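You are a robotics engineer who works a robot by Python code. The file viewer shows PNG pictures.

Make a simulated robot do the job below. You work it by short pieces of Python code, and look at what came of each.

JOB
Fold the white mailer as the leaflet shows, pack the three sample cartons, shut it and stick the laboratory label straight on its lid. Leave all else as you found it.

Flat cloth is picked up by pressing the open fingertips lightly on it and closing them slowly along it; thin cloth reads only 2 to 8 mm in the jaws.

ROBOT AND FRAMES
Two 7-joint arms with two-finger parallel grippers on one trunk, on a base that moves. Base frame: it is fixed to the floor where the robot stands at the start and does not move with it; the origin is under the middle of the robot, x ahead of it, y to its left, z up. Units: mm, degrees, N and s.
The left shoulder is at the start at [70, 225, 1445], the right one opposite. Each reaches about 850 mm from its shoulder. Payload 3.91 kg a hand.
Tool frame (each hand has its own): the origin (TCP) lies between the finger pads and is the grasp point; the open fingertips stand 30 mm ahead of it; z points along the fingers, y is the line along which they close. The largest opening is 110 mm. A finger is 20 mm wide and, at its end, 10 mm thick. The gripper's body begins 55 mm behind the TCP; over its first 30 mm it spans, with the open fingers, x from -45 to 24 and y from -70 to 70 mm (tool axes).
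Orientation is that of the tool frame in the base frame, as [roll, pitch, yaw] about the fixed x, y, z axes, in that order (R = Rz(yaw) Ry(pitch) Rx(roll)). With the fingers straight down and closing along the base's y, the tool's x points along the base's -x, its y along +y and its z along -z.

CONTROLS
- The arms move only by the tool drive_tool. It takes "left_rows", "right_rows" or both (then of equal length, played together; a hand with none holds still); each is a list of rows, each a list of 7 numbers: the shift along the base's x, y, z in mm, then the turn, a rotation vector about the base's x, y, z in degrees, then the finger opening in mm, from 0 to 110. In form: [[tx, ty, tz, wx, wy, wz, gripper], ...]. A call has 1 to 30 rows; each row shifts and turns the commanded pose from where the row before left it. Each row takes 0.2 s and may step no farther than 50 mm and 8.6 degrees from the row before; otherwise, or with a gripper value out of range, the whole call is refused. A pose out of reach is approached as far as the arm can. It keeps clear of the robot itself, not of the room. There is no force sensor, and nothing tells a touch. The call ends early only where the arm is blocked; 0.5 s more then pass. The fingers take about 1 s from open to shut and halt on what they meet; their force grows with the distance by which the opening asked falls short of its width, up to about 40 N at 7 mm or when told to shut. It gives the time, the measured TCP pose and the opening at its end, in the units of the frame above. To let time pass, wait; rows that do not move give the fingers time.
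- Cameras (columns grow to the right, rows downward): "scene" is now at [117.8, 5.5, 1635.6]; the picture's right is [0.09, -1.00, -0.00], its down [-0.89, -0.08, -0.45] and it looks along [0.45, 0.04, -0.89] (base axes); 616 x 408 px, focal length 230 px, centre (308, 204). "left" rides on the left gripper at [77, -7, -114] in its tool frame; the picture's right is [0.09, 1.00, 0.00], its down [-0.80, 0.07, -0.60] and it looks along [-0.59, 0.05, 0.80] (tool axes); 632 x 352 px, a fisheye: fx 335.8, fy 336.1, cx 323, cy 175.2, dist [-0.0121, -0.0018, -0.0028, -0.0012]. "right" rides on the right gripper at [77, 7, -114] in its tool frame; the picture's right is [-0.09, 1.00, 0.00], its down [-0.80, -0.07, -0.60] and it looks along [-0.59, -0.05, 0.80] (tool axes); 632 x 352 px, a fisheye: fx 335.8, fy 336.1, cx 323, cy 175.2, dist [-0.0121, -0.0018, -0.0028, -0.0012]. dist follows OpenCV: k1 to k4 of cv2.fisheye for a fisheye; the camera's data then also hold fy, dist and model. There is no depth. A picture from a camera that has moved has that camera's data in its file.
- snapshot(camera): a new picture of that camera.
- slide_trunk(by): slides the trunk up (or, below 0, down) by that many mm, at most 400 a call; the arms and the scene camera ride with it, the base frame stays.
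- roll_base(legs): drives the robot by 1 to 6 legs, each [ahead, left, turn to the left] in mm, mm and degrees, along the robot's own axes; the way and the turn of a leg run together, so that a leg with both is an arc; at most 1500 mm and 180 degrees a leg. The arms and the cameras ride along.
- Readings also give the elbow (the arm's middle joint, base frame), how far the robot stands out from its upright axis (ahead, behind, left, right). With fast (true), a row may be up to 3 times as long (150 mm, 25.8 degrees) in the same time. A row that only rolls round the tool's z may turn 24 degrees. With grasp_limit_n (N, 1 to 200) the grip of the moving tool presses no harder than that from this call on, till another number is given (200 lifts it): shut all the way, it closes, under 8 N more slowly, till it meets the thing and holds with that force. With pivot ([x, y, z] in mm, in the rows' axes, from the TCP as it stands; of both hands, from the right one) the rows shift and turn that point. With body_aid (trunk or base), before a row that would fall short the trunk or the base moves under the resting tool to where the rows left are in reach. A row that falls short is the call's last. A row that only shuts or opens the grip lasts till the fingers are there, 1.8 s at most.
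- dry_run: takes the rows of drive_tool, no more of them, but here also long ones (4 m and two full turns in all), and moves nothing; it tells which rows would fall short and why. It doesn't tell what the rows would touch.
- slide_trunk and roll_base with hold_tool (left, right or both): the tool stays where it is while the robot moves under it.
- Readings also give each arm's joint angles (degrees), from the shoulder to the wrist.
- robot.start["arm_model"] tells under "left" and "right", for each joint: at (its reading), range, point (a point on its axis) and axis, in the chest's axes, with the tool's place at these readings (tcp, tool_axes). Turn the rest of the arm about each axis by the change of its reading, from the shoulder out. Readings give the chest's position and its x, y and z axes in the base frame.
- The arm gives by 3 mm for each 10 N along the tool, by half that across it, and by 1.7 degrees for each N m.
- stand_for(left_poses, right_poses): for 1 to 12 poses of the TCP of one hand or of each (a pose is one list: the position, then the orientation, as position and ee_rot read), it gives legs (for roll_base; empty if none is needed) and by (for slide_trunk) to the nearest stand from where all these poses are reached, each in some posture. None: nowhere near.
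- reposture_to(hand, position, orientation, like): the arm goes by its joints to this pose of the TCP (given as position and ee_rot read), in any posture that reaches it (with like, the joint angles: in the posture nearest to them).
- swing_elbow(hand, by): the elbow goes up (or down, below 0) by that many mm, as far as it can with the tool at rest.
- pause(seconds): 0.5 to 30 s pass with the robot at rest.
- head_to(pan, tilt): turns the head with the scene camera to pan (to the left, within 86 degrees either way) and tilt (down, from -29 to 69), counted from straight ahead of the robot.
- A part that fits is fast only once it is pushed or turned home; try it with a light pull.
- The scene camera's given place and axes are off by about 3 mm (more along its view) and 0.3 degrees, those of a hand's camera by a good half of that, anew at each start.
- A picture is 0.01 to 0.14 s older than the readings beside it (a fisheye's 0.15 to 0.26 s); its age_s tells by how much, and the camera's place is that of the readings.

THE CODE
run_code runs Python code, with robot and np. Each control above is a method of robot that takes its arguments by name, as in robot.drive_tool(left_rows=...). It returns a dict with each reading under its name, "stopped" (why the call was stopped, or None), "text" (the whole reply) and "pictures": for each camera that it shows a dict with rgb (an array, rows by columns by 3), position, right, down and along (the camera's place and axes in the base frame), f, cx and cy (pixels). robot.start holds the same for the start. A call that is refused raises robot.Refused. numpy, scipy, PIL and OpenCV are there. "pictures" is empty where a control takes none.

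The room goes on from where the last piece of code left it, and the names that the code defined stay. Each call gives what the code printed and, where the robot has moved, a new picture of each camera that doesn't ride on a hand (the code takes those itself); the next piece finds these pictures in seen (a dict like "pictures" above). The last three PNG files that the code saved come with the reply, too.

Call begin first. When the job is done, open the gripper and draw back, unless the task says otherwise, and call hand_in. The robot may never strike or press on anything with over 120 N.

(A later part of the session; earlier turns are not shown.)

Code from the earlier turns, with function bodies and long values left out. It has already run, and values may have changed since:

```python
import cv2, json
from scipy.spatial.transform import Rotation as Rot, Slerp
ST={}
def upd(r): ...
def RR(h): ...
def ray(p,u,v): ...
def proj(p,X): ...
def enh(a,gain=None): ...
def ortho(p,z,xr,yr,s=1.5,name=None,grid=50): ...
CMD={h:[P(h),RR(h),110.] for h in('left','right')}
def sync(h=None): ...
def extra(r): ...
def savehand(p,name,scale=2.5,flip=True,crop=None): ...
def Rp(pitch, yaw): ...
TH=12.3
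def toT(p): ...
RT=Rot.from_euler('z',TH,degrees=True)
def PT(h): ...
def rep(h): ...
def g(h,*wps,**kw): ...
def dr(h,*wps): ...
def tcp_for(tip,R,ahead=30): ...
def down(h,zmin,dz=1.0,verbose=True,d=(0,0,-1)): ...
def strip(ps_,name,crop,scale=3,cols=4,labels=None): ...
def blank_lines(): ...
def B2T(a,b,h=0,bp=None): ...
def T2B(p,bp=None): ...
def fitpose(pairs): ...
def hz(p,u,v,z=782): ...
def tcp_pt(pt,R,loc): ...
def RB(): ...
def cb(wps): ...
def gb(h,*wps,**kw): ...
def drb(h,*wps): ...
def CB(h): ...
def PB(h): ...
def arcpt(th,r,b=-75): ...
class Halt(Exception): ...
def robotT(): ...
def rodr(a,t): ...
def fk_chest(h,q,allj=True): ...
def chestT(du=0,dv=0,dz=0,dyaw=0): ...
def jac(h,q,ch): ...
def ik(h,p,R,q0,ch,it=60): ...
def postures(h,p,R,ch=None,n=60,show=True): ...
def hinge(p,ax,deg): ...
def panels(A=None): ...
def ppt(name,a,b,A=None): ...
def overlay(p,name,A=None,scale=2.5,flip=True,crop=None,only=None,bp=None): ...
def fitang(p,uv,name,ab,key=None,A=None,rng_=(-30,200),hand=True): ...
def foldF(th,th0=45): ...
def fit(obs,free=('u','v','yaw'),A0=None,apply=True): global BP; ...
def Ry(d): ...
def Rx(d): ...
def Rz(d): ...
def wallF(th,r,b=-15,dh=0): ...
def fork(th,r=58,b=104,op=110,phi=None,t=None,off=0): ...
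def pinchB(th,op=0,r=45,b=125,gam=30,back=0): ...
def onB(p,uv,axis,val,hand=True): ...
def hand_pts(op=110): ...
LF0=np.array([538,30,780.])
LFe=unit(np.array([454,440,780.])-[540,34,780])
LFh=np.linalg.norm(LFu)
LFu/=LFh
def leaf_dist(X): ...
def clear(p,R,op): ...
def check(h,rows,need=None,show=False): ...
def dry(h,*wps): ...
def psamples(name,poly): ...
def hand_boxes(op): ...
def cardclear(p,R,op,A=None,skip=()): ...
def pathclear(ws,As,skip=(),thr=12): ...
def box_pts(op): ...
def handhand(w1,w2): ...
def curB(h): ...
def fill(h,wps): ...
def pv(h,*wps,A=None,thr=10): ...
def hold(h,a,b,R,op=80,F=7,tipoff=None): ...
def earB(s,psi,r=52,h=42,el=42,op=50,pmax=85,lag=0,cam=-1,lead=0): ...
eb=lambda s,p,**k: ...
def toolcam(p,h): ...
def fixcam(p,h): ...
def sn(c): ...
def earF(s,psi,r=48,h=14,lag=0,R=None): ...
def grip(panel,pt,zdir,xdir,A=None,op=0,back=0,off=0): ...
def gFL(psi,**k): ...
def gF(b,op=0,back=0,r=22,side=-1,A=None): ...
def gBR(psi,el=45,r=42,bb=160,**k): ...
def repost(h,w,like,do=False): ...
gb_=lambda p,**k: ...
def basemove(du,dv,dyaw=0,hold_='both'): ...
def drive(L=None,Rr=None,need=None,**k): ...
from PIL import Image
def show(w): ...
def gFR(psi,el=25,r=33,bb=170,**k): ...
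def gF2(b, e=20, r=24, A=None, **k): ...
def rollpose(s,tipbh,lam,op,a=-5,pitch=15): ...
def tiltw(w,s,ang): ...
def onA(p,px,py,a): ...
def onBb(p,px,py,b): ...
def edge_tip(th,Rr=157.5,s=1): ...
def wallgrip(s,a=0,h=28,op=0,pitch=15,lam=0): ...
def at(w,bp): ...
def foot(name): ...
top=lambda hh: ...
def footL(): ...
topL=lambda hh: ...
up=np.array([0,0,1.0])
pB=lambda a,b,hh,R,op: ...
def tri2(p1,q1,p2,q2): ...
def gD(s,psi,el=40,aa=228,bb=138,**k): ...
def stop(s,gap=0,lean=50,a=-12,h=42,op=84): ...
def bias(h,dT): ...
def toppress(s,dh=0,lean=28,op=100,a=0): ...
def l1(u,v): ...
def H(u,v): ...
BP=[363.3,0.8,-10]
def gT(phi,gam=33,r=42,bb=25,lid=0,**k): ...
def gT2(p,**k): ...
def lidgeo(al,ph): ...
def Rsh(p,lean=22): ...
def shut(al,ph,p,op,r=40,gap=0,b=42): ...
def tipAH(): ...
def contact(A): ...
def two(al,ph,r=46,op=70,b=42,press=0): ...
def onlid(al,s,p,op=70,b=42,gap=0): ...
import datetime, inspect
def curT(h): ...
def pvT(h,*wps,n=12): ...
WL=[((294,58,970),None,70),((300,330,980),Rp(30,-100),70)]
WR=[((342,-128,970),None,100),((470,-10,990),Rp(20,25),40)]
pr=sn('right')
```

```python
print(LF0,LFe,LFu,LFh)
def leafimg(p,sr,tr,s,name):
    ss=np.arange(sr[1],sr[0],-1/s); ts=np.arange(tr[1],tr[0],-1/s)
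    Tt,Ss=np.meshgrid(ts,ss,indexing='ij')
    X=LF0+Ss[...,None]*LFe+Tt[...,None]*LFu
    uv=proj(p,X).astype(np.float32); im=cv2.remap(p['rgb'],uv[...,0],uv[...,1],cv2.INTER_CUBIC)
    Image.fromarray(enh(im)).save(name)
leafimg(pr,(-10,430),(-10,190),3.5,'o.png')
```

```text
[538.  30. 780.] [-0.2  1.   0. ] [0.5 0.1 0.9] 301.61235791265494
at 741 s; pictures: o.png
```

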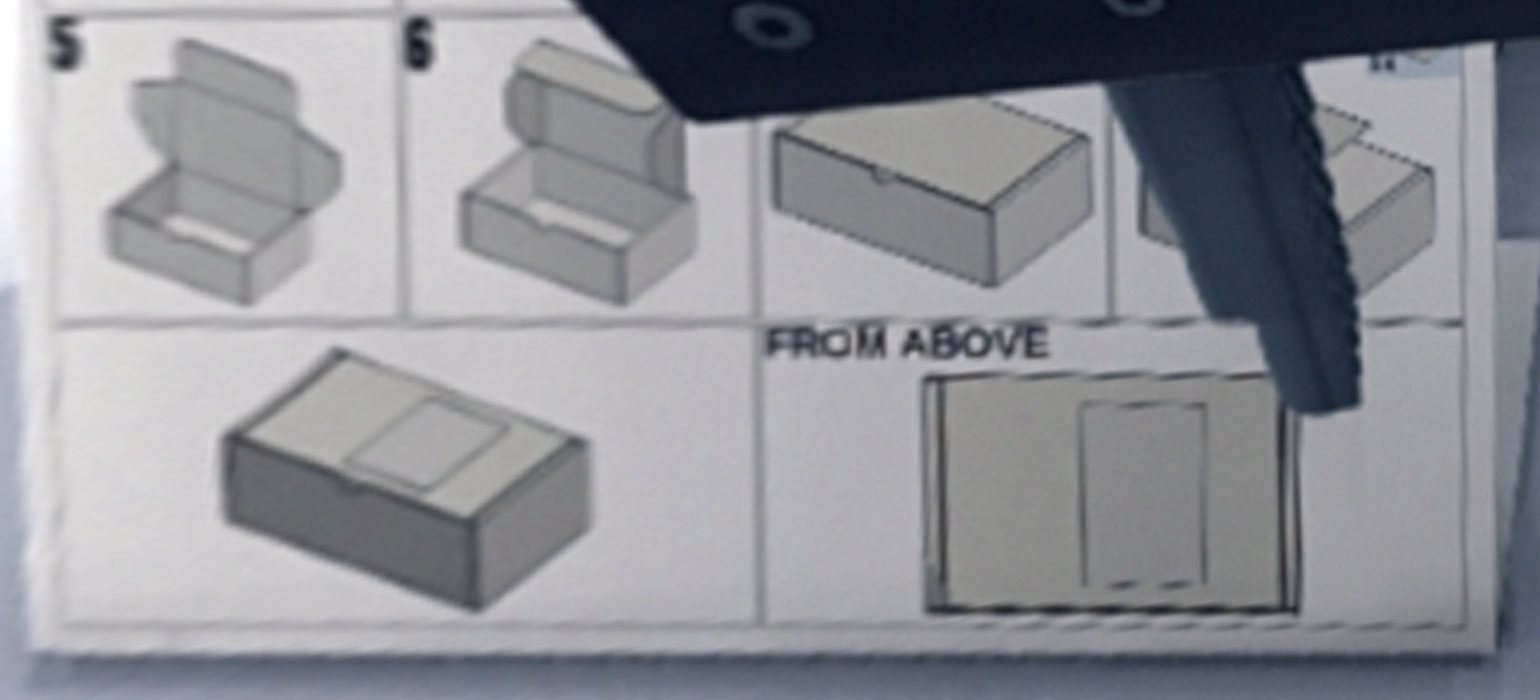

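```python
print(robotT(), ST['robot x, y, heading'][2]-TH)
def Rside(tilt,yaw=90,cam='robot',roll=0):
    "fingers along heading yaw (T), tilted down by tilt, jaws closing vertically"
    z=np.array([np.cos(np.radians(tilt)),0,-np.sin(np.radians(tilt))])
    x=np.array([0,1.,0]) if cam=='robot' else np.array([0,-1.,0])
    y=np.cross(z,x)
    return Rot.from_euler('z',yaw,degrees=True)*Rot.from_matrix(np.stack([x,y,z],1))*Rot.from_euler('z',roll,degrees=True)
for cam in ('robot','wall'):
    R=Rside(18,85,cam); print(cam,R.as_matrix().round(2).T, clear(np.array([775,175,846.]),R,30))
    for st in [(197,8,-100,24.7),(197,8,-150,24.7),(197,8,-150,35)]:
        print(' stand',st); postures('right',(775,175,846),R,ch=chestT(*st),n=30)
```

```text
[-25.6  67.8   0. ] -10.0
robot [[-1.   0.1 -0. ]
 [ 0.   0.3  0.9]
 [ 0.1  0.9 -0.3]] {'wall': np.float64(533.8778225158846), 'back': np.float64(97.67283182319409), 'leaf': np.float64(39.17138181663553), 'table': np.float64(16.921978549961295), 'tips': np.float64(34.40413377766788)}
 stand (197, 8, -100, 24.7)
[ 36.   3.  13.  33. -75. -19.  67.] elb [ 486.  -98. 1028.]
[ 35.  10.  -7.  38. -70.  -1.  78.] elb [ 491. -124. 1030.]
[ 44. -22.  81.  44. -60. -81.  24.] elb [ 466.   15. 1055.]
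[ 37.  20. -36.  47. -54.  21.  97.] elb [ 501. -167. 1043.]
[ 41.  26. -54.  53. -39.  30. 112.] elb [ 512. -192. 1060.]
[  70.   22. -140.   51.   45.   27. -172.] elb [ 575. -158. 1150.]
[ 60. -23.  92.  44.  60. -82. -89.] elb [ 511.   32. 1119.]
[  69.   -8.  129.   32.   76.  -47. -118.] elb [ 556.  -29. 1141.]
 stand (197, 8, -150, 24.7)
[ 33.  -4.  28.  47. -82. -35.  73.] elb [468. -69. 970.]
[ 32.   5.   7.  50. -76. -15.  82.] elb [ 472. -110.  966.]
[ 33.  17. -19.  57. -64.   7.  96.] elb [ 485. -163.  978.]
[ 37.  27. -40.  62. -50.  20. 110.] elb [ 500. -200. 1001.]
[ 43.  33. -58.  66. -35.  27. 123.] elb [ 516. -223. 1029.]
[  81.   26. -144.   64.   44.   23. -172.] elb [ 588. -174. 1150.]
 stand (197, 8, -150, 35)
[ 23.   5.  26.  62. -84. -23.  84.] elb [468. -78. 943.]
[ 21.  13.  13.  65. -77. -11.  90.] elb [ 471. -114.  944.]
[ 20.  31. -15.  72. -57.  13. 106.] elb [ 493. -193.  974.]
[ 26.  43. -36.  76. -39.  23. 120.] elb [ 517. -229. 1012.]
[ 33.  49. -52.  78. -26.  27. 130.] elb [ 534. -243. 1041.]
[ 40.  52. -66.  79. -15.  29. 138.] elb [ 549. -248. 1064.]
[ 51.  54. -85.  79.  -2.  30. 148.] elb [ 566. -246. 1091.]
[  49.  -21.   64.   62.   84. -109.  -96.] elb [ 495.   74. 1028.]
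wall [[ 1.  -0.1  0. ]
 [-0.  -0.3 -0.9]
 [ 0.1  0.9 -0.3]] {'wall': np.float64(533.8778225158846), 'back': np.float64(46.177068965610374), 'leaf': np.float64(75.81315396205973), 'table': np.float64(16.921978549961295), 'tips': np.float64(34.40413377766788)}
 stand (197, 8, -100, 24.7)
[  36.   -0.   24.   32.  -76.  -29. -118.] elb [ 483.  -85. 1028.]
[  35.    7.    1.   36.  -72.   -8. -107.] elb [ 489. -113. 1029.]
[ 35.  12. -14.  40. -67.   5. -98.] elb [ 492. -134. 1032.]
[  43.  -20.   78.   42.  -63.  -79. -153.] elb [ 468.    7. 1051.]
[ 36.  17. -29.  45. -59.  16. -88.] elb [ 497. -156. 1038.]
[  44.  -23.   82.   45.  -58.  -83. -159.] elb [ 466.   18. 1057.]
[ 39.  22. -43.  49. -49.  25. -77.] elb [ 504. -177. 1049.]
[ 43.  28. -62.  55. -33.  33. -61.] elb [ 517. -199. 1069.]
[ 51.  32. -83.  58. -11.  37. -42.] elb [ 534. -210. 1096.]
[  66.   28. -122.   56.   28.   34.   -8.] elb [ 565. -185. 1139.]
[  71.   19. -147.   49.   52.   23.   14.] elb [ 577. -145. 1152.]
 stand (197, 8, -150, 24.7)
[  43.  -19.   69.   45.  -84.  -74. -125.] elb [ 472.    0. 1001.]
[  32.    2.   14.   49.  -79.  -23. -101.] elb [470. -94. 966.]
[ 32.  10.  -5.  53. -72.  -5. -92.] elb [ 476. -133.  969.]
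[ 34.  21. -26.  58. -60.  11. -79.] elb [ 489. -176.  985.]
[ 37.  27. -40.  62. -50.  20. -70.] elb [ 500. -201. 1002.]
[ 42.  32. -54.  65. -38.  26. -60.] elb [ 512. -219. 1022.]
[ 53.  37. -80.  69. -15.  32. -40.] elb [ 536. -235. 1064.]
[ 62.  38. -98.  69.   1.  33. -27.] elb [ 552. -233. 1092.]
[  70.   36. -113.   69.   15.   32.  -16.] elb [ 565. -222. 1114.]
[  79.   28. -139.   65.   39.   26.    4.] elb [ 585. -184. 1146.]
 stand (197, 8, -150, 35)
[  62.  -21.  119.   63.  -82. -108. -148.] elb [ 516.   87. 1066.]
[ 20.  20.   2.  68. -70.  -0. -85.] elb [ 478. -148.  952.]
[ 20.  28. -11.  71. -61.   9. -77.] elb [ 488. -181.  967.]
[ 25.  41. -33.  75. -42.  22. -62.] elb [ 513. -225. 1006.]
[ 31.  48. -49.  78. -29.  26. -52.] elb [ 530. -241. 1034.]
[ 38.  51. -62.  79. -18.  29. -44.] elb [ 545. -247. 1058.]
[ 54.  54. -90.  79.   2.  30. -30.] elb [ 570. -244. 1098.]
[  77.   48. -129.   77.   31.   26.   -8.] elb [ 605. -207. 1149.]
at 741 s; pictures: none, as the robot has not moved
```

```python
upd(robot.head_to(pan=55,tilt=45)); upd(robot.pause(seconds=0.5))
ps=sn('scene'); Image.fromarray(enh(ps['rgb'])).resize((1232,816),Image.LANCZOS).save('s.png')
```

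```text
at 744 s; pictures: scene, s.png
```

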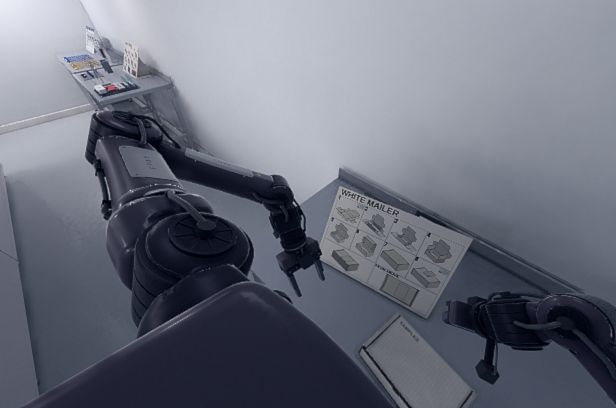

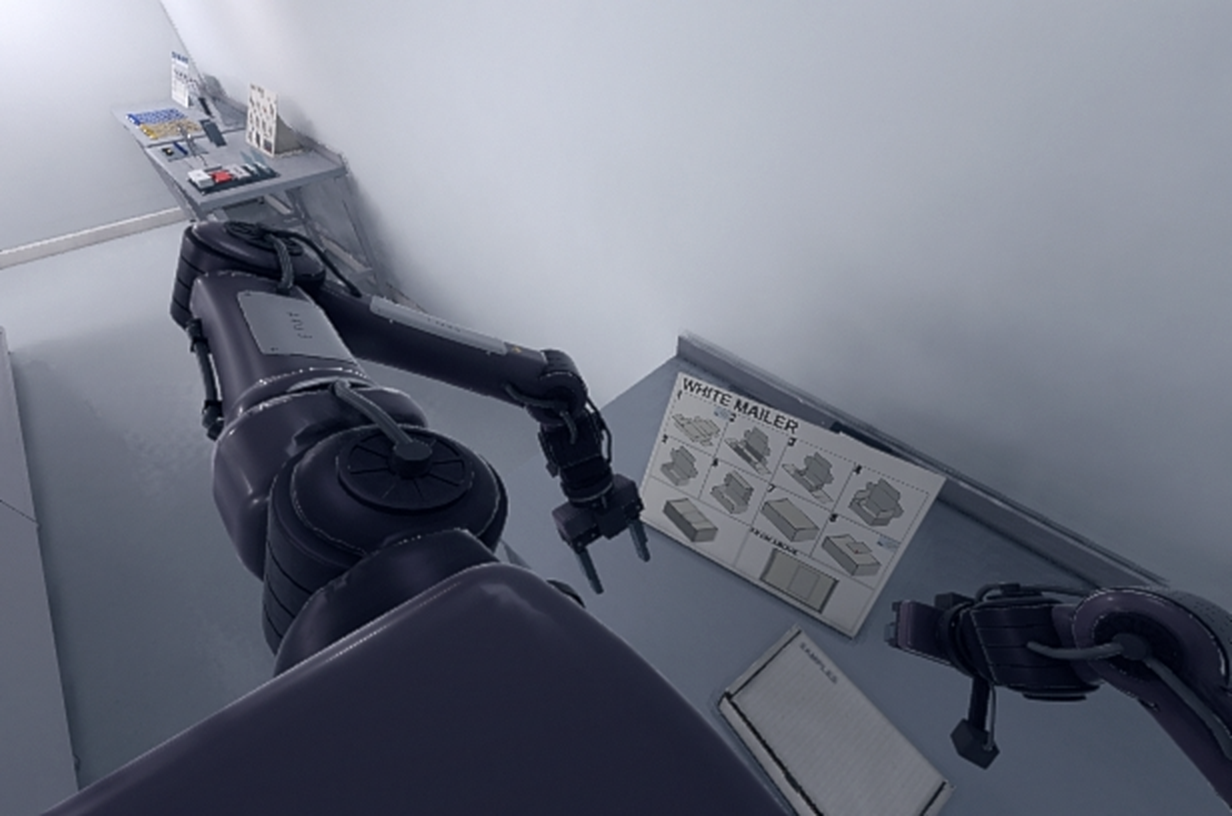

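```python
upd(robot.head_to(pan=0,tilt=55))
WL=[((268,584,1060),Rp(45,-50),70)]
pvT('left',*WL)
WR=[((560,-270,1000),Rp(35,40),40)]
pvT('right',*WR);
```

```text
{'wall': 916, 'back': 561, 'leaf': 195, 'table': 239, 'tips': 177}
box 223 hand-hand 301
left {'wall': 931, 'back': 567, 'leaf': 198, 'table': 242, 'tips': 181}
every row is in reach 
{'wall': 198, 'back': 326, 'leaf': 143, 'table': 243, 'tips': 180}
box 101 hand-hand 303
right {'wall': 198, 'back': 326, 'leaf': 145, 'table': 243, 'tips': 180}
every row is in reach
at 745 s; pictures: scene
```

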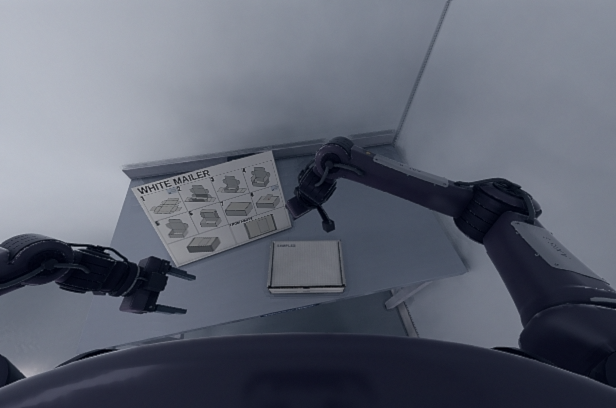

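```python
g('left',*WL); g('right',*WR)
```

```text
left T [ 268.9  583.6 1054.4] err [ 0.9 -0.4 -5.6] aerr [-0.  -0.1 -0.2] g 70.0 q [  72.  131. -107.   99.  -38.   49.   28.] elbT [ -52.  544. 1411.]
right T [ 560.6 -269.  1001.6] err [0.6 1.  1.6] aerr [ 0.1  0.6 -0.3] g 39.7 q [ 64.  47. -73.  71. -52.   3.  58.] elbT [ 162. -404. 1270.]
at 750 s; pictures: scene
```

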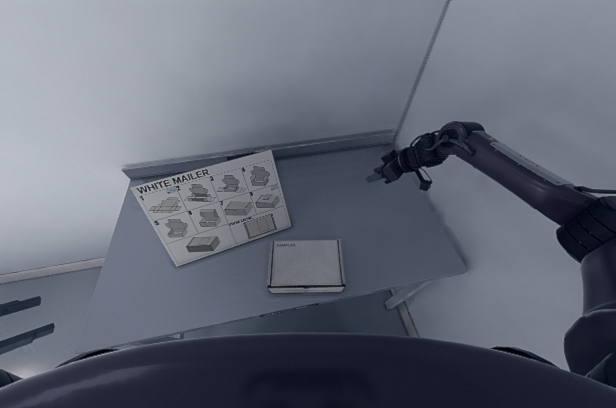

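```python
basemove(0,0,24.7,hold_='right'); 
CMD_r=CMD['right'][:]; 
```

```text
[] [-26.7  64.9   0. ] 13.8
left T [  31.9  657.5 1053.8] err [-236.1   73.5   -6.2] aerr [ 0.1 -0.  23.8] g 70.0 q [  73.  131. -107.   98.  -39.   49.   27.] elbT [-241.  490. 1406.]
right T [ 556.5 -275.1 1000.9] err [-3.5 -5.1  0.9] aerr [-0.1  0.7 -0.9] g 39.7 q [ 45.  90. -71.  94. -31.  10.  71.] elbT [ 188. -422. 1349.]
at 754 s; pictures: scene
```

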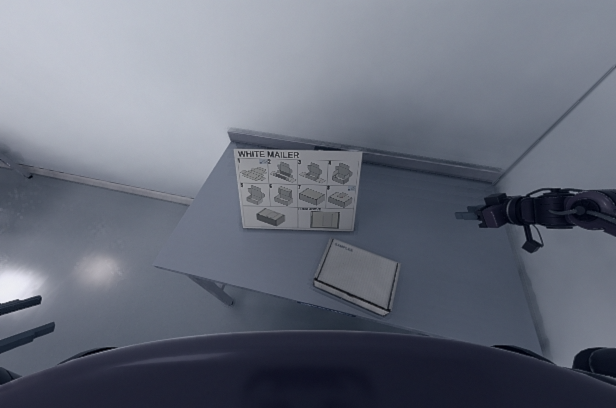

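```python
sync()
print(clear(curT('right')[0]+[197,10,0],curT('right')[1],40), clear(curT('left')[0]+[197,10,-150],curT('left')[1],70))
basemove(195,10,0,hold_=None)
print(ST['stands out'],ST['chest position'])
```

```text
{'wall': np.float64(204.30338587248275), 'back': np.float64(132.39593835820676), 'leaf': np.float64(271.8489439624099), 'table': np.float64(245.6184436575836), 'tips': np.float64(190.83047860932095)} {'wall': np.float64(1198.7516685260966), 'back': np.float64(661.274878933802), 'leaf': np.float64(292.3098843874748), 'table': np.float64(195.09700823108756), 'tips': np.float64(96.05895573538862)}
[] [165.8  78.3   0. ] 14.3
left T [ 222.   668.3 1054.9] err [0. 0. 0.] aerr [0. 0. 0.] g 70.0 q [  73.  131. -107.   98.  -39.   49.   27.] elbT [ -51.  502. 1405.]
right T [ 750.2 -261.7 1001.7] err [0. 0. 0.] aerr [0. 0. 0.] g 39.7 q [ 45.  90. -71.  94. -31.  10.  71.] elbT [ 380. -409. 1353.]
[518.0, 265.0, 708.0, 577.0] [147.2, 111.6, 1358.8]
at 756 s; pictures: scene
```

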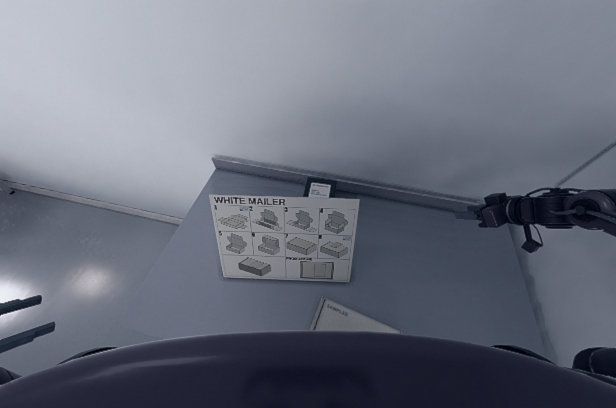

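```python
r=upd(robot.slide_trunk(by=-130,hold_tool='right')); print(extra(r)); sync(); rep('left'); rep('right')
def armclear(h,ws):
    q=np.array(ST[h+'_joint angles'],float); ch=chestT(); m=999; mw=999
    for w in ws:
        q2,pts=ik(h,np.array(w[0],float),w[1],q,ch)
        if q2 is None: print('no ik',w[0]); continue
        q=q2
        X=np.concatenate([np.linspace(pts[1],pts[3],8),np.linspace(pts[3],pts[5],10)])
        m=min(m,leaf_dist(X).min()); mw=min(mw,X[:,1].min()+591)
    print('arm axis: leaflet',round(m),'wall',round(mw),'q',q.round(),'elb',pts[3].round())
WR=[((790,-60,980),Rp(30,75),40),((805,120,950),Rp(20,88),40)]
armclear('right',pvT('right',*WR))
```

```text
[]
left T [221.7 668.5 925.7] err [0. 0. 0.] aerr [0. 0. 0.] g 70.0 q [  73.  131. -107.   98.  -39.   49.   27.] elbT [ -52.  504. 1278.]
right T [ 749.  -261.3 1002.6] err [0. 0. 0.] aerr [0. 0. 0.] g 39.7 q [ 53.  98. -58. 102. -51.  14.  76.] elbT [ 352. -416. 1252.]
{'wall': 220, 'back': 59, 'leaf': 37, 'table': 214, 'tips': 139}
box 304 hand-hand 711
right {'wall': 236, 'back': 59, 'leaf': 38, 'table': 214, 'tips': 139}
every row is in reach 
arm axis: leaflet 131 wall 178 q [ 79.  23. -71.  54. -81.  -2.  44.] elb [ 582. -152. 1179.]
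at 759 s; pictures: scene
```

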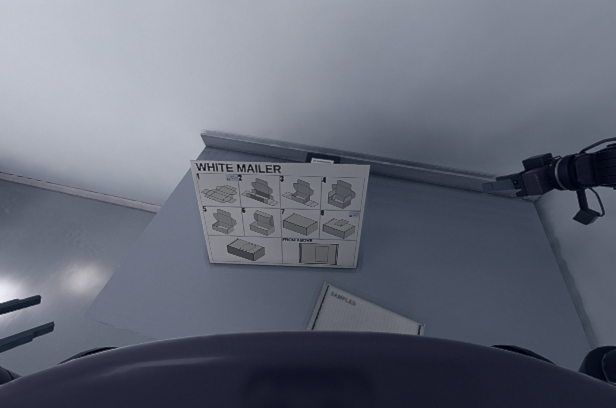

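```python
WR=[((790,-60,980),Rp(30,75),60),((812,70,935),Rp(25,88),60)]
armclear('right',pvT('right',*WR))
g('right',*WR); upd(robot.pause(seconds=0.5)); p1=sn('right'); savehand(p1,'r.png')
```

```text
{'wall': 220, 'back': 52, 'leaf': 46, 'table': 195, 'tips': 124}
box 310 hand-hand 753
right {'wall': 236, 'back': 52, 'leaf': 47, 'table': 195, 'tips': 124}
every row is in reach 
arm axis: leaflet 151 wall 178 q [ 74.  32. -69.  59. -78.   1.  39.] elb [ 571. -200. 1164.]
right T [814.1  70.7 935.6] err [2.1 0.7 0.6] aerr [0.2 0.3 0.2] g 60.0 q [ 80.  35. -80.  62. -73.   9.  43.] elbT [ 575. -210. 1183.]
at 761 s; pictures: scene, r.png
```

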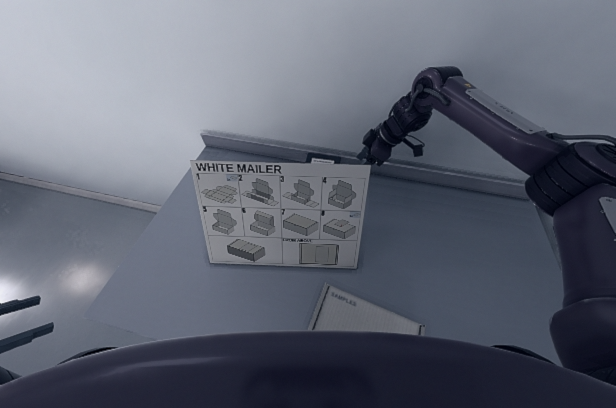

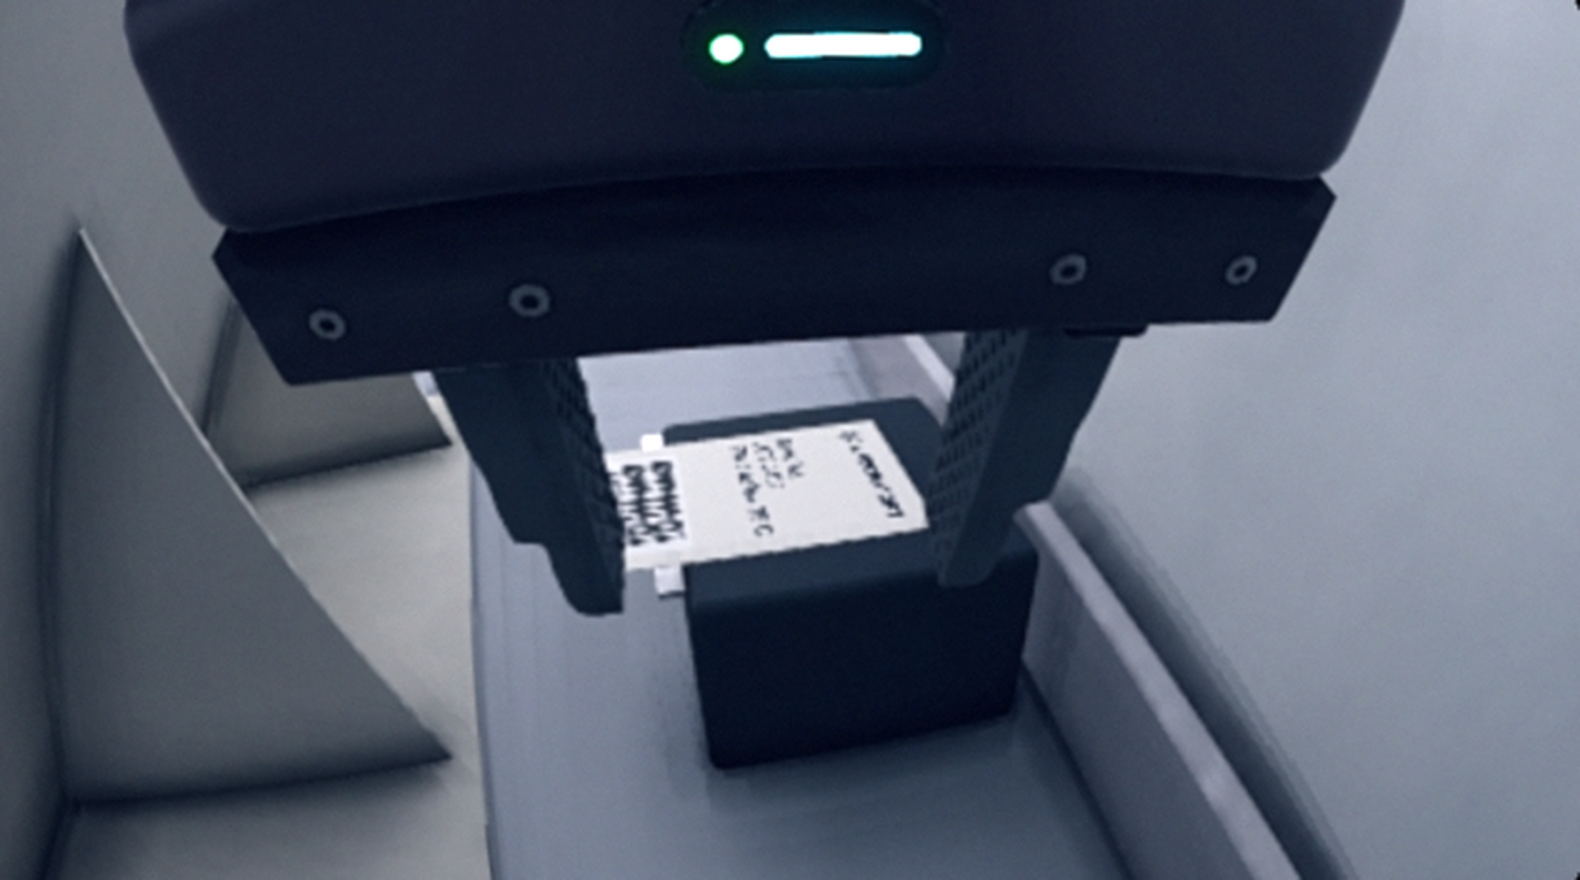

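```python
for n,q in dict(gus_back=(450,757),gus_front=(70,805),gus2_back=(450,445),gus2_front=(248,488),plate_edge1=(487,870),plate_edge2=(472,500)).items(): print(n,hz(p1,*q,783).round())
print('disp foot',hz(p1,718,768,780.5).round(),hz(p1,1012,712,780.5).round())
g('right',((812,70,935),Rp(25,88),108)); upd(robot.pause(seconds=0.7)); p1=sn('right'); savehand(p1,'r1.png')
WR=[((800,85,875),Rp(45,88),108)]
armclear('right',pvT('right',*WR))
```

```text
gus_back [699. 150. 783.]
gus_front [529. 112. 783.]
gus2_back [648. 392. 783.]
gus2_front [518. 361. 783.]
plate_edge1 [719. 100. 783.]
plate_edge2 [675. 327. 783.]
disp foot [795. 140. 780.] [901. 147. 780.]
right T [813.9  69.9 934.7] err [ 1.9 -0.1 -0.3] aerr [0.  0.3 0.1] g 108.0 q [ 80.  34. -80.  62. -73.   9.  43.] elbT [ 575. -209. 1181.]
{'wall': 482, 'back': 46, 'leaf': 45, 'table': 94, 'tips': 67}
box 271 hand-hand 716
right {'wall': 482, 'back': 49, 'leaf': 45, 'table': 94, 'tips': 67}
every row is in reach 
arm axis: leaflet 146 wall 351 q [ 64.  40. -73.  64. -54.  19.  37.] elb [ 545. -240. 1124.]
at 763 s; pictures: scene, r1.png
```

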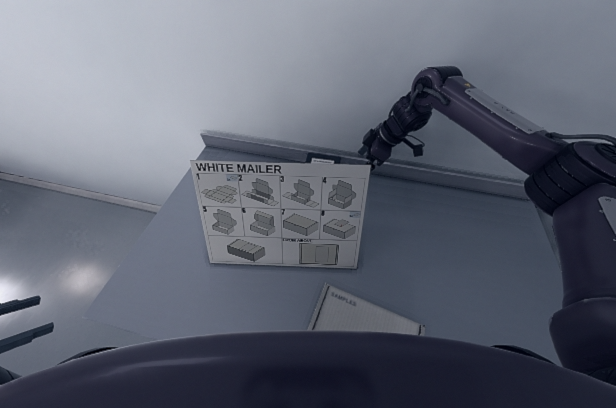

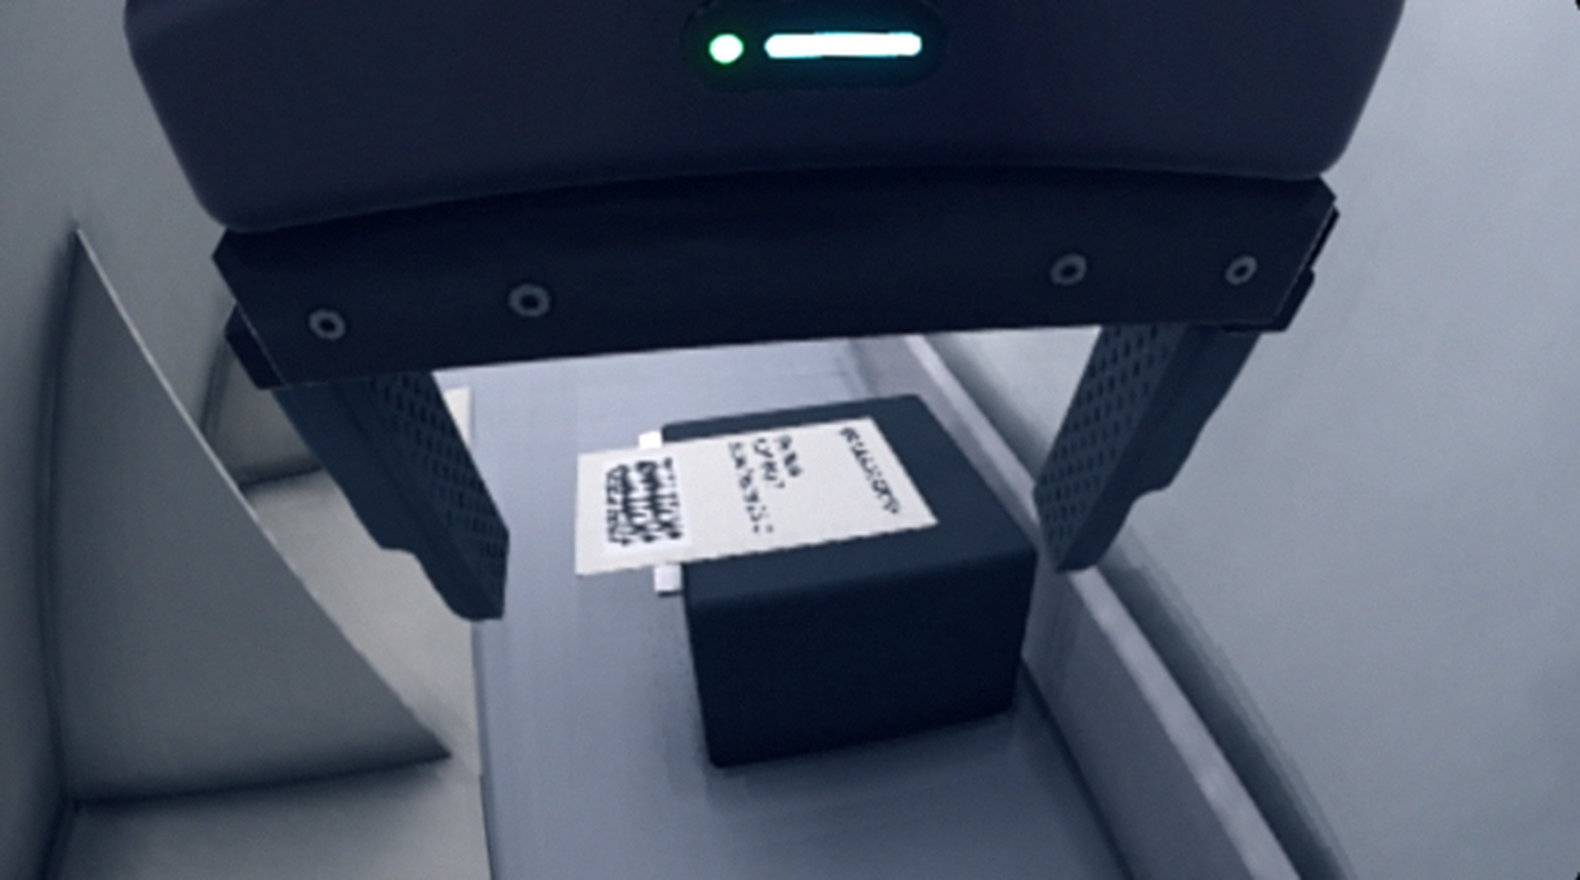

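```python
WR=[((790,85,865),Rp(35,88),108)]
armclear('right',pvT('right',*WR))
g('right',*WR); upd(robot.pause(seconds=0.7)); p2=sn('right'); savehand(p2,'r2.png')
```

```text
{'wall': 492, 'back': 51, 'leaf': 41, 'table': 108, 'tips': 55}
box 261 hand-hand 712
right {'wall': 493, 'back': 53, 'leaf': 41, 'table': 108, 'tips': 55}
every row is in reach 
arm axis: leaflet 129 wall 362 q [ 67.  38. -77.  66. -59.  11.  40.] elb [ 553. -229. 1134.]
right T [791.1  88.9 866.4] err [1.1 3.9 1.4] aerr [0.2 0.1 0.3] g 108.0 q [ 67.  38. -78.  67. -58.  11.  41.] elbT [ 554. -231. 1137.]
at 765 s; pictures: scene, r2.png
```

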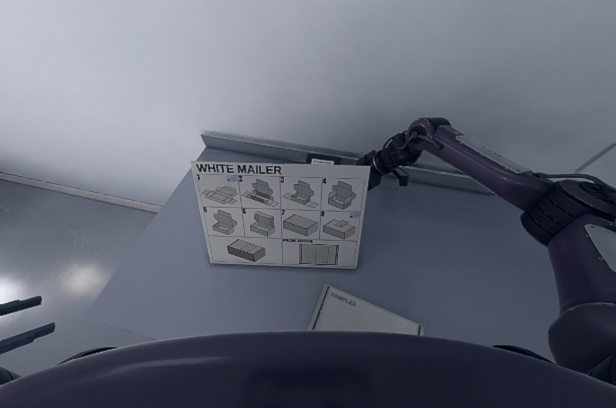

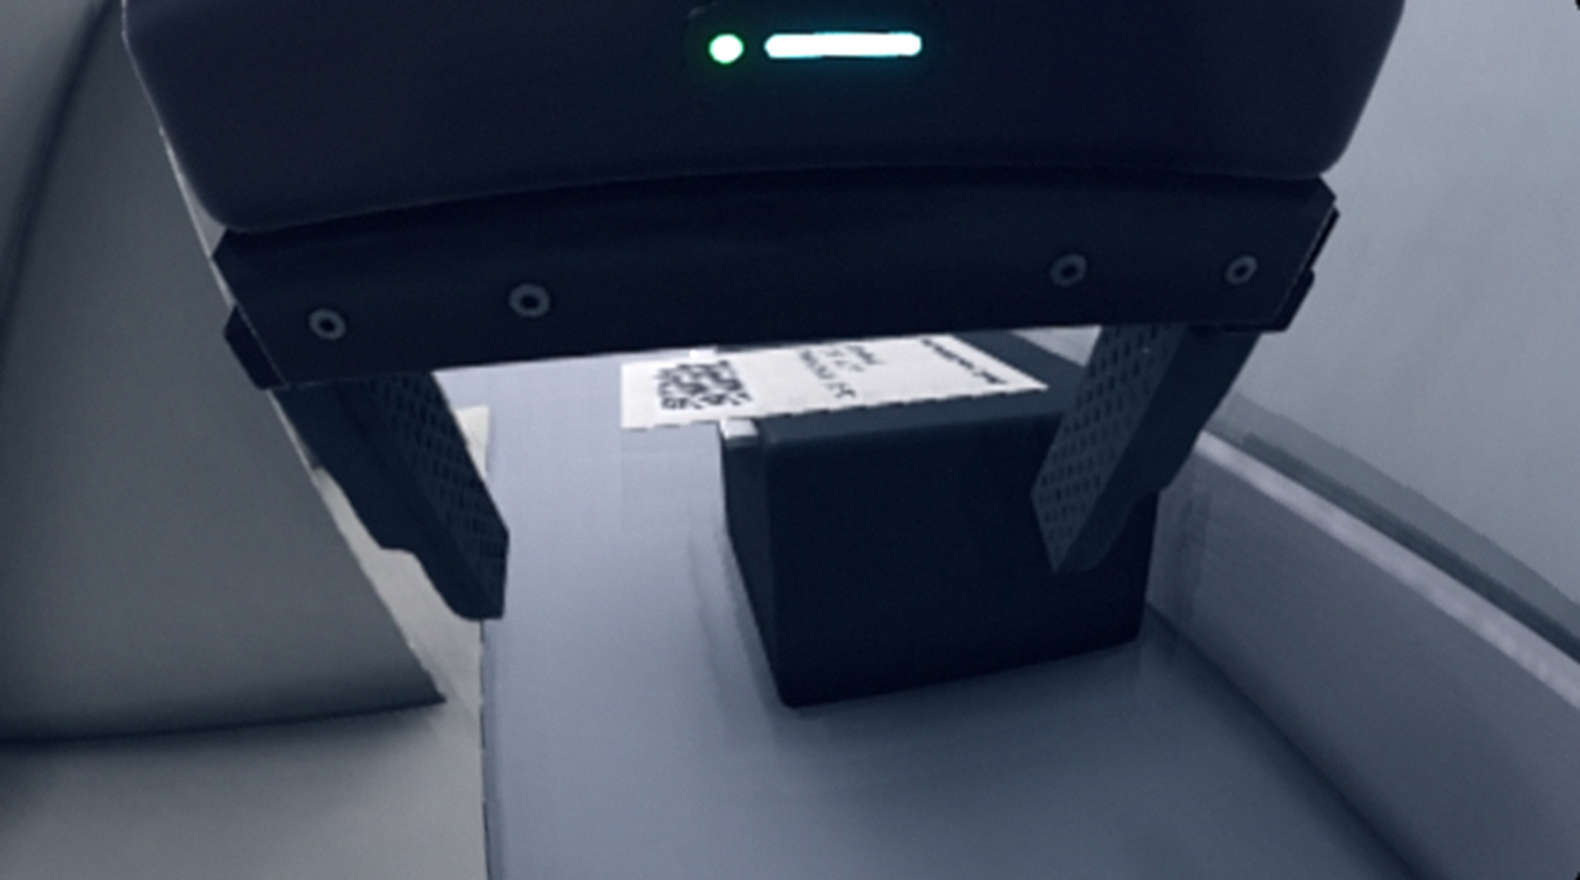

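```python
pairs=dict(FR=((576,574),(622,428)),FL=((579,453),(622,364)),BR=((938,522),(1047,386)),edgeR_front_top=((656,586),(726,433)),edgeR_back=((680,584),(755,431)),edgeL_front=((639,433),(690,351)),foot_front=((718,768),(790,708)),foot_back=((1012,712),(1140,640)),gus=((450,757),(445,701)))
LP={}
for k,(a_,b_) in pairs.items():
    LP[k],e=tri2(p1,a_,p2,b_); print(k,LP[k],e)
for z in (846,850,854):
    print(z,[hz(p1,*q,z)[:2].round(1) for q in [(576,574),(579,453),(872,418),(938,522)]])
ortho(p1,LP['BR'][2],(720,930),(110,300),s=4,name='o.png',grid=10);
```

```text
FR [758.7 157.7 853.3] 0.5
FL [753.  236.3 851.9] 0.0
BR [872.5 166.9 853. ] 0.7
edgeR_front_top [783.4 149.4 852.6] 0.2
edgeR_back [790.4 149.6 852.4] 0.0
edgeL_front [776.  248.3 851.9] 0.0
foot_front [794.7 139.4 779. ] 0.6
foot_back [901.4 147.1 778.4] 0.9
gus [699.7 148.2 782.4] 0.4
846 [array([756.9, 167.4]), array([751.1, 247.2]), array([870.6, 254.6]), array([876.1, 176.5])]
850 [array([758., 162.]), array([752.4, 239.8]), array([868.9, 247. ]), array([874.2, 170.9])]
854 [array([759.1, 156.6]), array([753.7, 232.4]), array([867.1, 239.4]), array([872.4, 165.3])]
at 765 s; pictures: o.png
```

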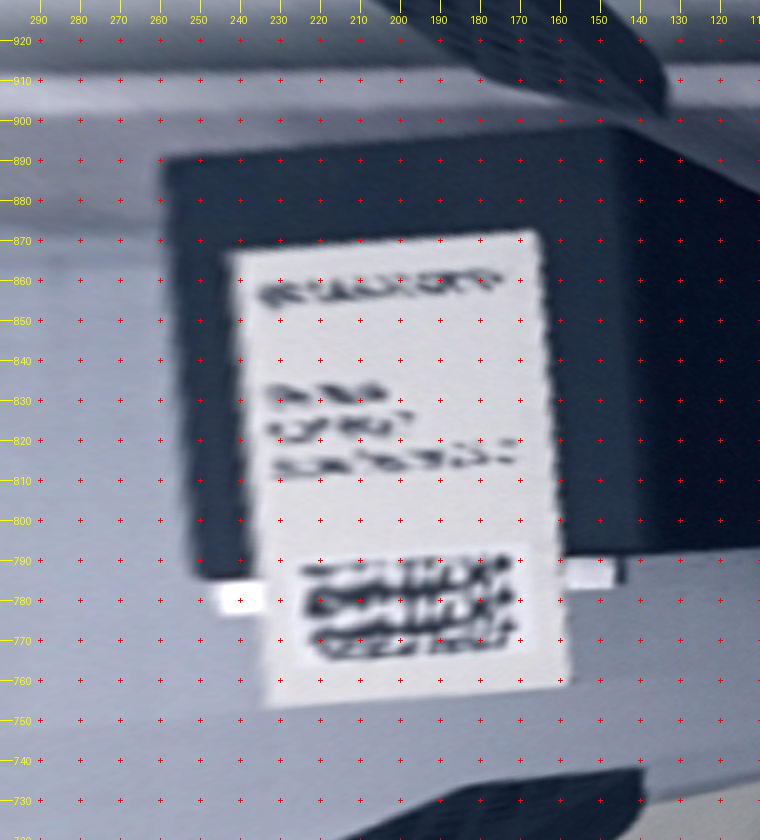

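```python
def toolpt(p,h_pose,q,axis,val):
    o,d=ray(p,*H(*q)); P0,R0=h_pose; o=R0.inv().apply(o-P0); d=R0.inv().apply(d)
    return o+d*(val-o[axis])/d[axis]
hp=(PT('right'),RT.inv()*RR('right'))
for q in [(503,615),(462,615),(447,600),(412,550),(385,547),(275,390),(372,378),(1058,572),(1100,562),(1142,495),(1166,490),(1255,335)]:
    print(q,toolpt(p2,hp,q,0,10).round(1))
print('body',[toolpt(p2,hp,q,0,26).round(1) for q in [(290,384),(1272,320),(214,255),(1335,198)]])
RL=Rot.from_euler('z',4.3,degrees=True)
for cam in('robot','wall'):
    print(cam,'dispenser'); R=Rside(4,94.3,cam); print(clear(np.array([767,148,854.]),R,20)); postures('right',(767,148,854),R,n=25)
    w=at((np.array([-50,-69,100.]),Rside(2,90,cam,roll=0),0),BP)
    for st in [(-190,-10,0,-24.3),(-200,30,0,-14.3),(-200,30,100,-14.3)]:
        print(' box',st); postures('right',w[0],w[1],ch=chestT(*st),n=20)
```

```text
(503, 615) [10.  53.3 26.8]
(462, 615) [10.  61.4 26.2]
(447, 600) [10.  62.2 19.7]
(412, 550) [10. 62.  1.]
(385, 547) [10.  66.5 -0.3]
(275, 390) [ 10.   66.8 -40.6]
(372, 378) [ 10.   52.1 -40.8]
(1058, 572) [ 10.  -52.8  27.4]
(1100, 562) [ 10.  -61.2  25.3]
(1142, 495) [ 10.  -60.9   1.2]
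(1166, 490) [ 10.  -65.5   0.4]
(1255, 335) [ 10.  -64.3 -38.8]
body [array([ 26. ,  50.7, -58.5]), array([ 26. , -47.8, -58.9]), array([ 26. ,  50.8, -75.3]), array([ 26. , -47.6, -75.4])]
robot dispenser
{'wall': np.float64(495.2847700387415), 'back': np.float64(77.5648155402281), 'leaf': np.float64(60.6770253645975), 'table': np.float64(8.507122537739178), 'tips': np.float64(49.21211637478382)}
[ 47.   4.  83.   2. -68. -79.  26.] elb [ 512. -106. 1030.]
[ 55.  15. -61.  19. -66.  61.  85.] elb [ 542. -122. 1069.]
[  53.  -14.  105.   33.  -53. -104.   10.] elb [ 500.  -11. 1048.]
[ 50.  23. -62.  36. -50.  59. 102.] elb [ 529. -166. 1056.]
[  55.  -18.  104.   40.  -42. -105.   -1.] elb [ 497.    7. 1057.]
[  55.  -21.  101.   45.  -27. -106.  -13.] elb [ 494.   21. 1063.]
[  55.  -22.   88.   48.   17. -106.  -49.] elb [ 492.   27. 1066.]
[  55.  -18.   81.   41.   41. -105.  -70.] elb [ 503.   10. 1067.]
[  56.   23. -112.   35.   51.   58. -172.] elb [ 535. -162. 1064.]
[  56.  -14.   80.   34.   53. -104.  -81.] elb [ 515.   -7. 1070.]
[ 60.   4. 102.   2.  68. -79. -98.] elb [ 547. -100. 1080.]
[  48.    6. -100.    2.   68.   75. -154.] elb [ 504.  -80. 1025.]
 box (-190, -10, 0, -24.3)
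[ -6.  24.  -4.  94. -84.  22.  89.] elb [ -24. -282.  956.]
[  3.  50. -36. 101. -46.  41. 105.] elb [  -8. -387. 1031.]
[ 25.  62. -70. 104. -16.  46. 121.] elb [  32. -426. 1088.]
 box (-200, 30, 0, -14.3)
[-18.  39.   3.  98. -74.  37.  90.] elb [ -19. -304. 1003.]
[-19.  54. -11. 102. -49.  47. 101.] elb [  -6. -356. 1055.]
[-18.  61. -18. 104. -37.  50. 107.] elb [   6. -373. 1079.]
[-13.  67. -29. 105. -23.  52. 114.] elb [  23. -387. 1104.]
[  0.  73. -50. 106.  -7.  54. 123.] elb [  48. -398. 1130.]
 box (-200, 30, 100, -14.3)
[ -5.  32.  -7.  69. -84.  35.  67.] elb [  31. -272. 1074.]
[  8.  59. -60.  84. -15.  60. 110.] elb [  69. -362. 1163.]
[ 20.  61. -81.  85.   7.  60. 125.] elb [  94. -368. 1179.]
[ 28.  61. -93.  84.  20.  59. 133.] elb [ 110. -367. 1185.]
[  46.   54. -127.   78.   55.   52.  156.] elb [ 163. -347. 1190.]
wall dispenser
{'wall': np.float64(495.2847700387415), 'back': np.float64(34.679278819490264), 'leaf': np.float64(85.3476689042032), 'table': np.float64(8.507122537739178), 'tips': np.float64(49.21211637478382)}
[ 55.  16. -61.  19. -66.  60. -95.] elb [ 542. -123. 1069.]
[  53.  -15.  105.   35.  -51. -104. -172.] elb [ 500.   -7. 1050.]
[ 49.  27. -68.  43. -36.  60. -66.] elb [ 525. -184. 1057.]
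[ 50.  29. -74.  46. -24.  61. -55.] elb [ 525. -194. 1060.]
[ 51.  30. -81.  48. -11.  61. -45.] elb [ 526. -200. 1064.]
[ 54.  31. -93.  48.  12.  61. -26.] elb [ 531. -199. 1071.]
[  57.  -14.   80.   33.   54. -104.   98.] elb [ 516.   -9. 1070.]
[  53.   17. -115.   23.   64.   59.   20.] elb [ 527. -135. 1048.]
[  48.    6. -100.    2.   68.   75.   26.] elb [ 504.  -80. 1025.]
[ 61.   2.  99.   6.  69. -82.  82.] elb [ 547.  -87. 1082.]
 box (-190, -10, 0, -24.3)
[ -6.  24.  -4.  94. -84.  22. -91.] elb [ -24. -282.  956.]
[ -2.  42. -23.  99. -60.  36. -82.] elb [ -20. -357. 1002.]
[ 14.  58. -54. 103. -28.  45. -66.] elb [  14. -415. 1066.]
[ 38.  63. -88. 104.  -3.  47. -53.] elb [  53. -433. 1109.]
[  60.   60. -119.  104.   19.   46.  -41.] elb [  97. -434. 1140.]
 box (-200, 30, 0, -14.3)
[-16.  31.   9.  96. -84.  31. -93.] elb [ -19. -272.  980.]
[-19.  47.  -4. 100. -62.  43. -85.] elb [ -15. -332. 1029.]
[-15.  65. -26. 105. -27.  52. -68.] elb [  18. -384. 1097.]
[170. 111. 145. 105. -18.  53. -63.] elb [  31. -391. 1113.]
[  2.  74. -52. 106.  -5.  54. -56.] elb [  51. -398. 1132.]
[ 12.  75. -66. 106.   2.  54. -53.] elb [  63. -401. 1141.]
[ 37.  76. -95. 105.  15.  53. -46.] elb [  88. -401. 1157.]
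 box (-200, 30, 100, -14.3)
[  -5.   32.   -7.   69.  -84.   35. -113.] elb [  31. -272. 1074.]
[ -0.  53. -41.  81. -40.  56. -87.] elb [  49. -345. 1137.]
[  7.  58. -58.  84. -18.  60. -72.] elb [  66. -361. 1161.]
[ 14.  60. -70.  85.  -4.  60. -63.] elb [  81. -366. 1172.]
[ 27.  61. -92.  84.  19.  59. -48.] elb [ 108. -367. 1185.]
[  41.   57. -116.   81.   43.   56.  -32.] elb [ 143. -357. 1190.]
[  53.   45. -147.   72.   76.   42.  -12.] elb [ 201. -319. 1186.]
at 765 s; pictures: none, as the robot has not moved
```

```python
LFR=np.array([758.8,157.8,853.]); Lx=RL.apply([1,0,0]); Ly=RL.apply([0,1,0])
def lab(s,t,dz=0,op=24,tilt=2):
    "fingertips' centre at s from the front edge, t in from the right edge"
    R=Rside(tilt,94.3,'robot'); return (tcp_for(LFR+s*Lx+t*Ly+[0,0,dz],R),R,op)
WR=[((800,20,920),Rp(45,90),24),((795,20,900),Rside(25,94.3),24),lab(9,-45,8)]
armclear('right',pvT('right',*WR))
```

```text
{'wall': 388, 'back': 44, 'leaf': 49, 'table': 15, 'tips': 55}
box 239 hand-hand 719
right {'wall': 388, 'back': 43, 'leaf': 59, 'table': 15, 'tips': 55}
every row is in reach 
arm axis: leaflet 135 wall 312 q [ 54.  25. -67.  27. -61.  70.  91.] elb [ 538. -173. 1071.]
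at 765 s; pictures: scene
```

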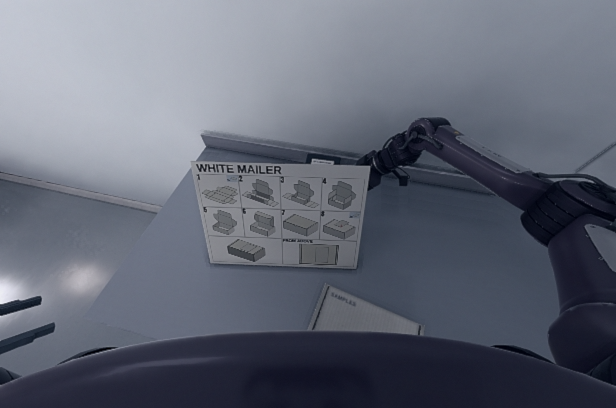

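```python
g('right',WR[0])
r=upd(robot.slide_trunk(by=-50,hold_tool='right')); print(extra(r)); sync(); rep('left'); rep('right')
armclear('right',pvT('right',*WR[1:]))
g('right',WR[1]); upd(robot.pause(seconds=0.5)); p3=sn('right'); savehand(p3,'r.png')
```

```text
right T [800.4  21.5 921.3] err [0.4 1.5 1.3] aerr [-0.  -0.   0.1] g 23.8 q [ 67.  49. -73.  70. -60.  25.  34.] elbT [ 531. -283. 1155.]
[]
left T [221.6 669.4 874. ] err [0. 0. 0.] aerr [0. 0. 0.] g 70.0 q [  73.  131. -108.   98.  -39.   49.   27.] elbT [ -53.  499. 1228.]
right T [800.5  21.6 921.3] err [0. 0. 0.] aerr [0. 0. 0.] g 23.8 q [ 72.  51. -72.  74. -64.  25.  38.] elbT [ 532. -291. 1126.]
{'wall': 388, 'back': 43, 'leaf': 74, 'table': 15, 'tips': 55}
box 239 hand-hand 734
right {'wall': 388, 'back': 43, 'leaf': 73, 'table': 15, 'tips': 55}
every row is in reach 
arm axis: leaflet 205 wall 310 q [ 48.  33. -50.  45. -64.  55.  97.] elb [ 520. -219. 1016.]
right T [794.9  20.6 900.6] err [-0.1  0.6  0.6] aerr [-0.2 -0.1 -0.3] g 23.8 q [ 56.  47. -52.  61. -69.  37. 109.] elbT [ 521. -278. 1064.]
at 772 s; pictures: scene, r.png
```

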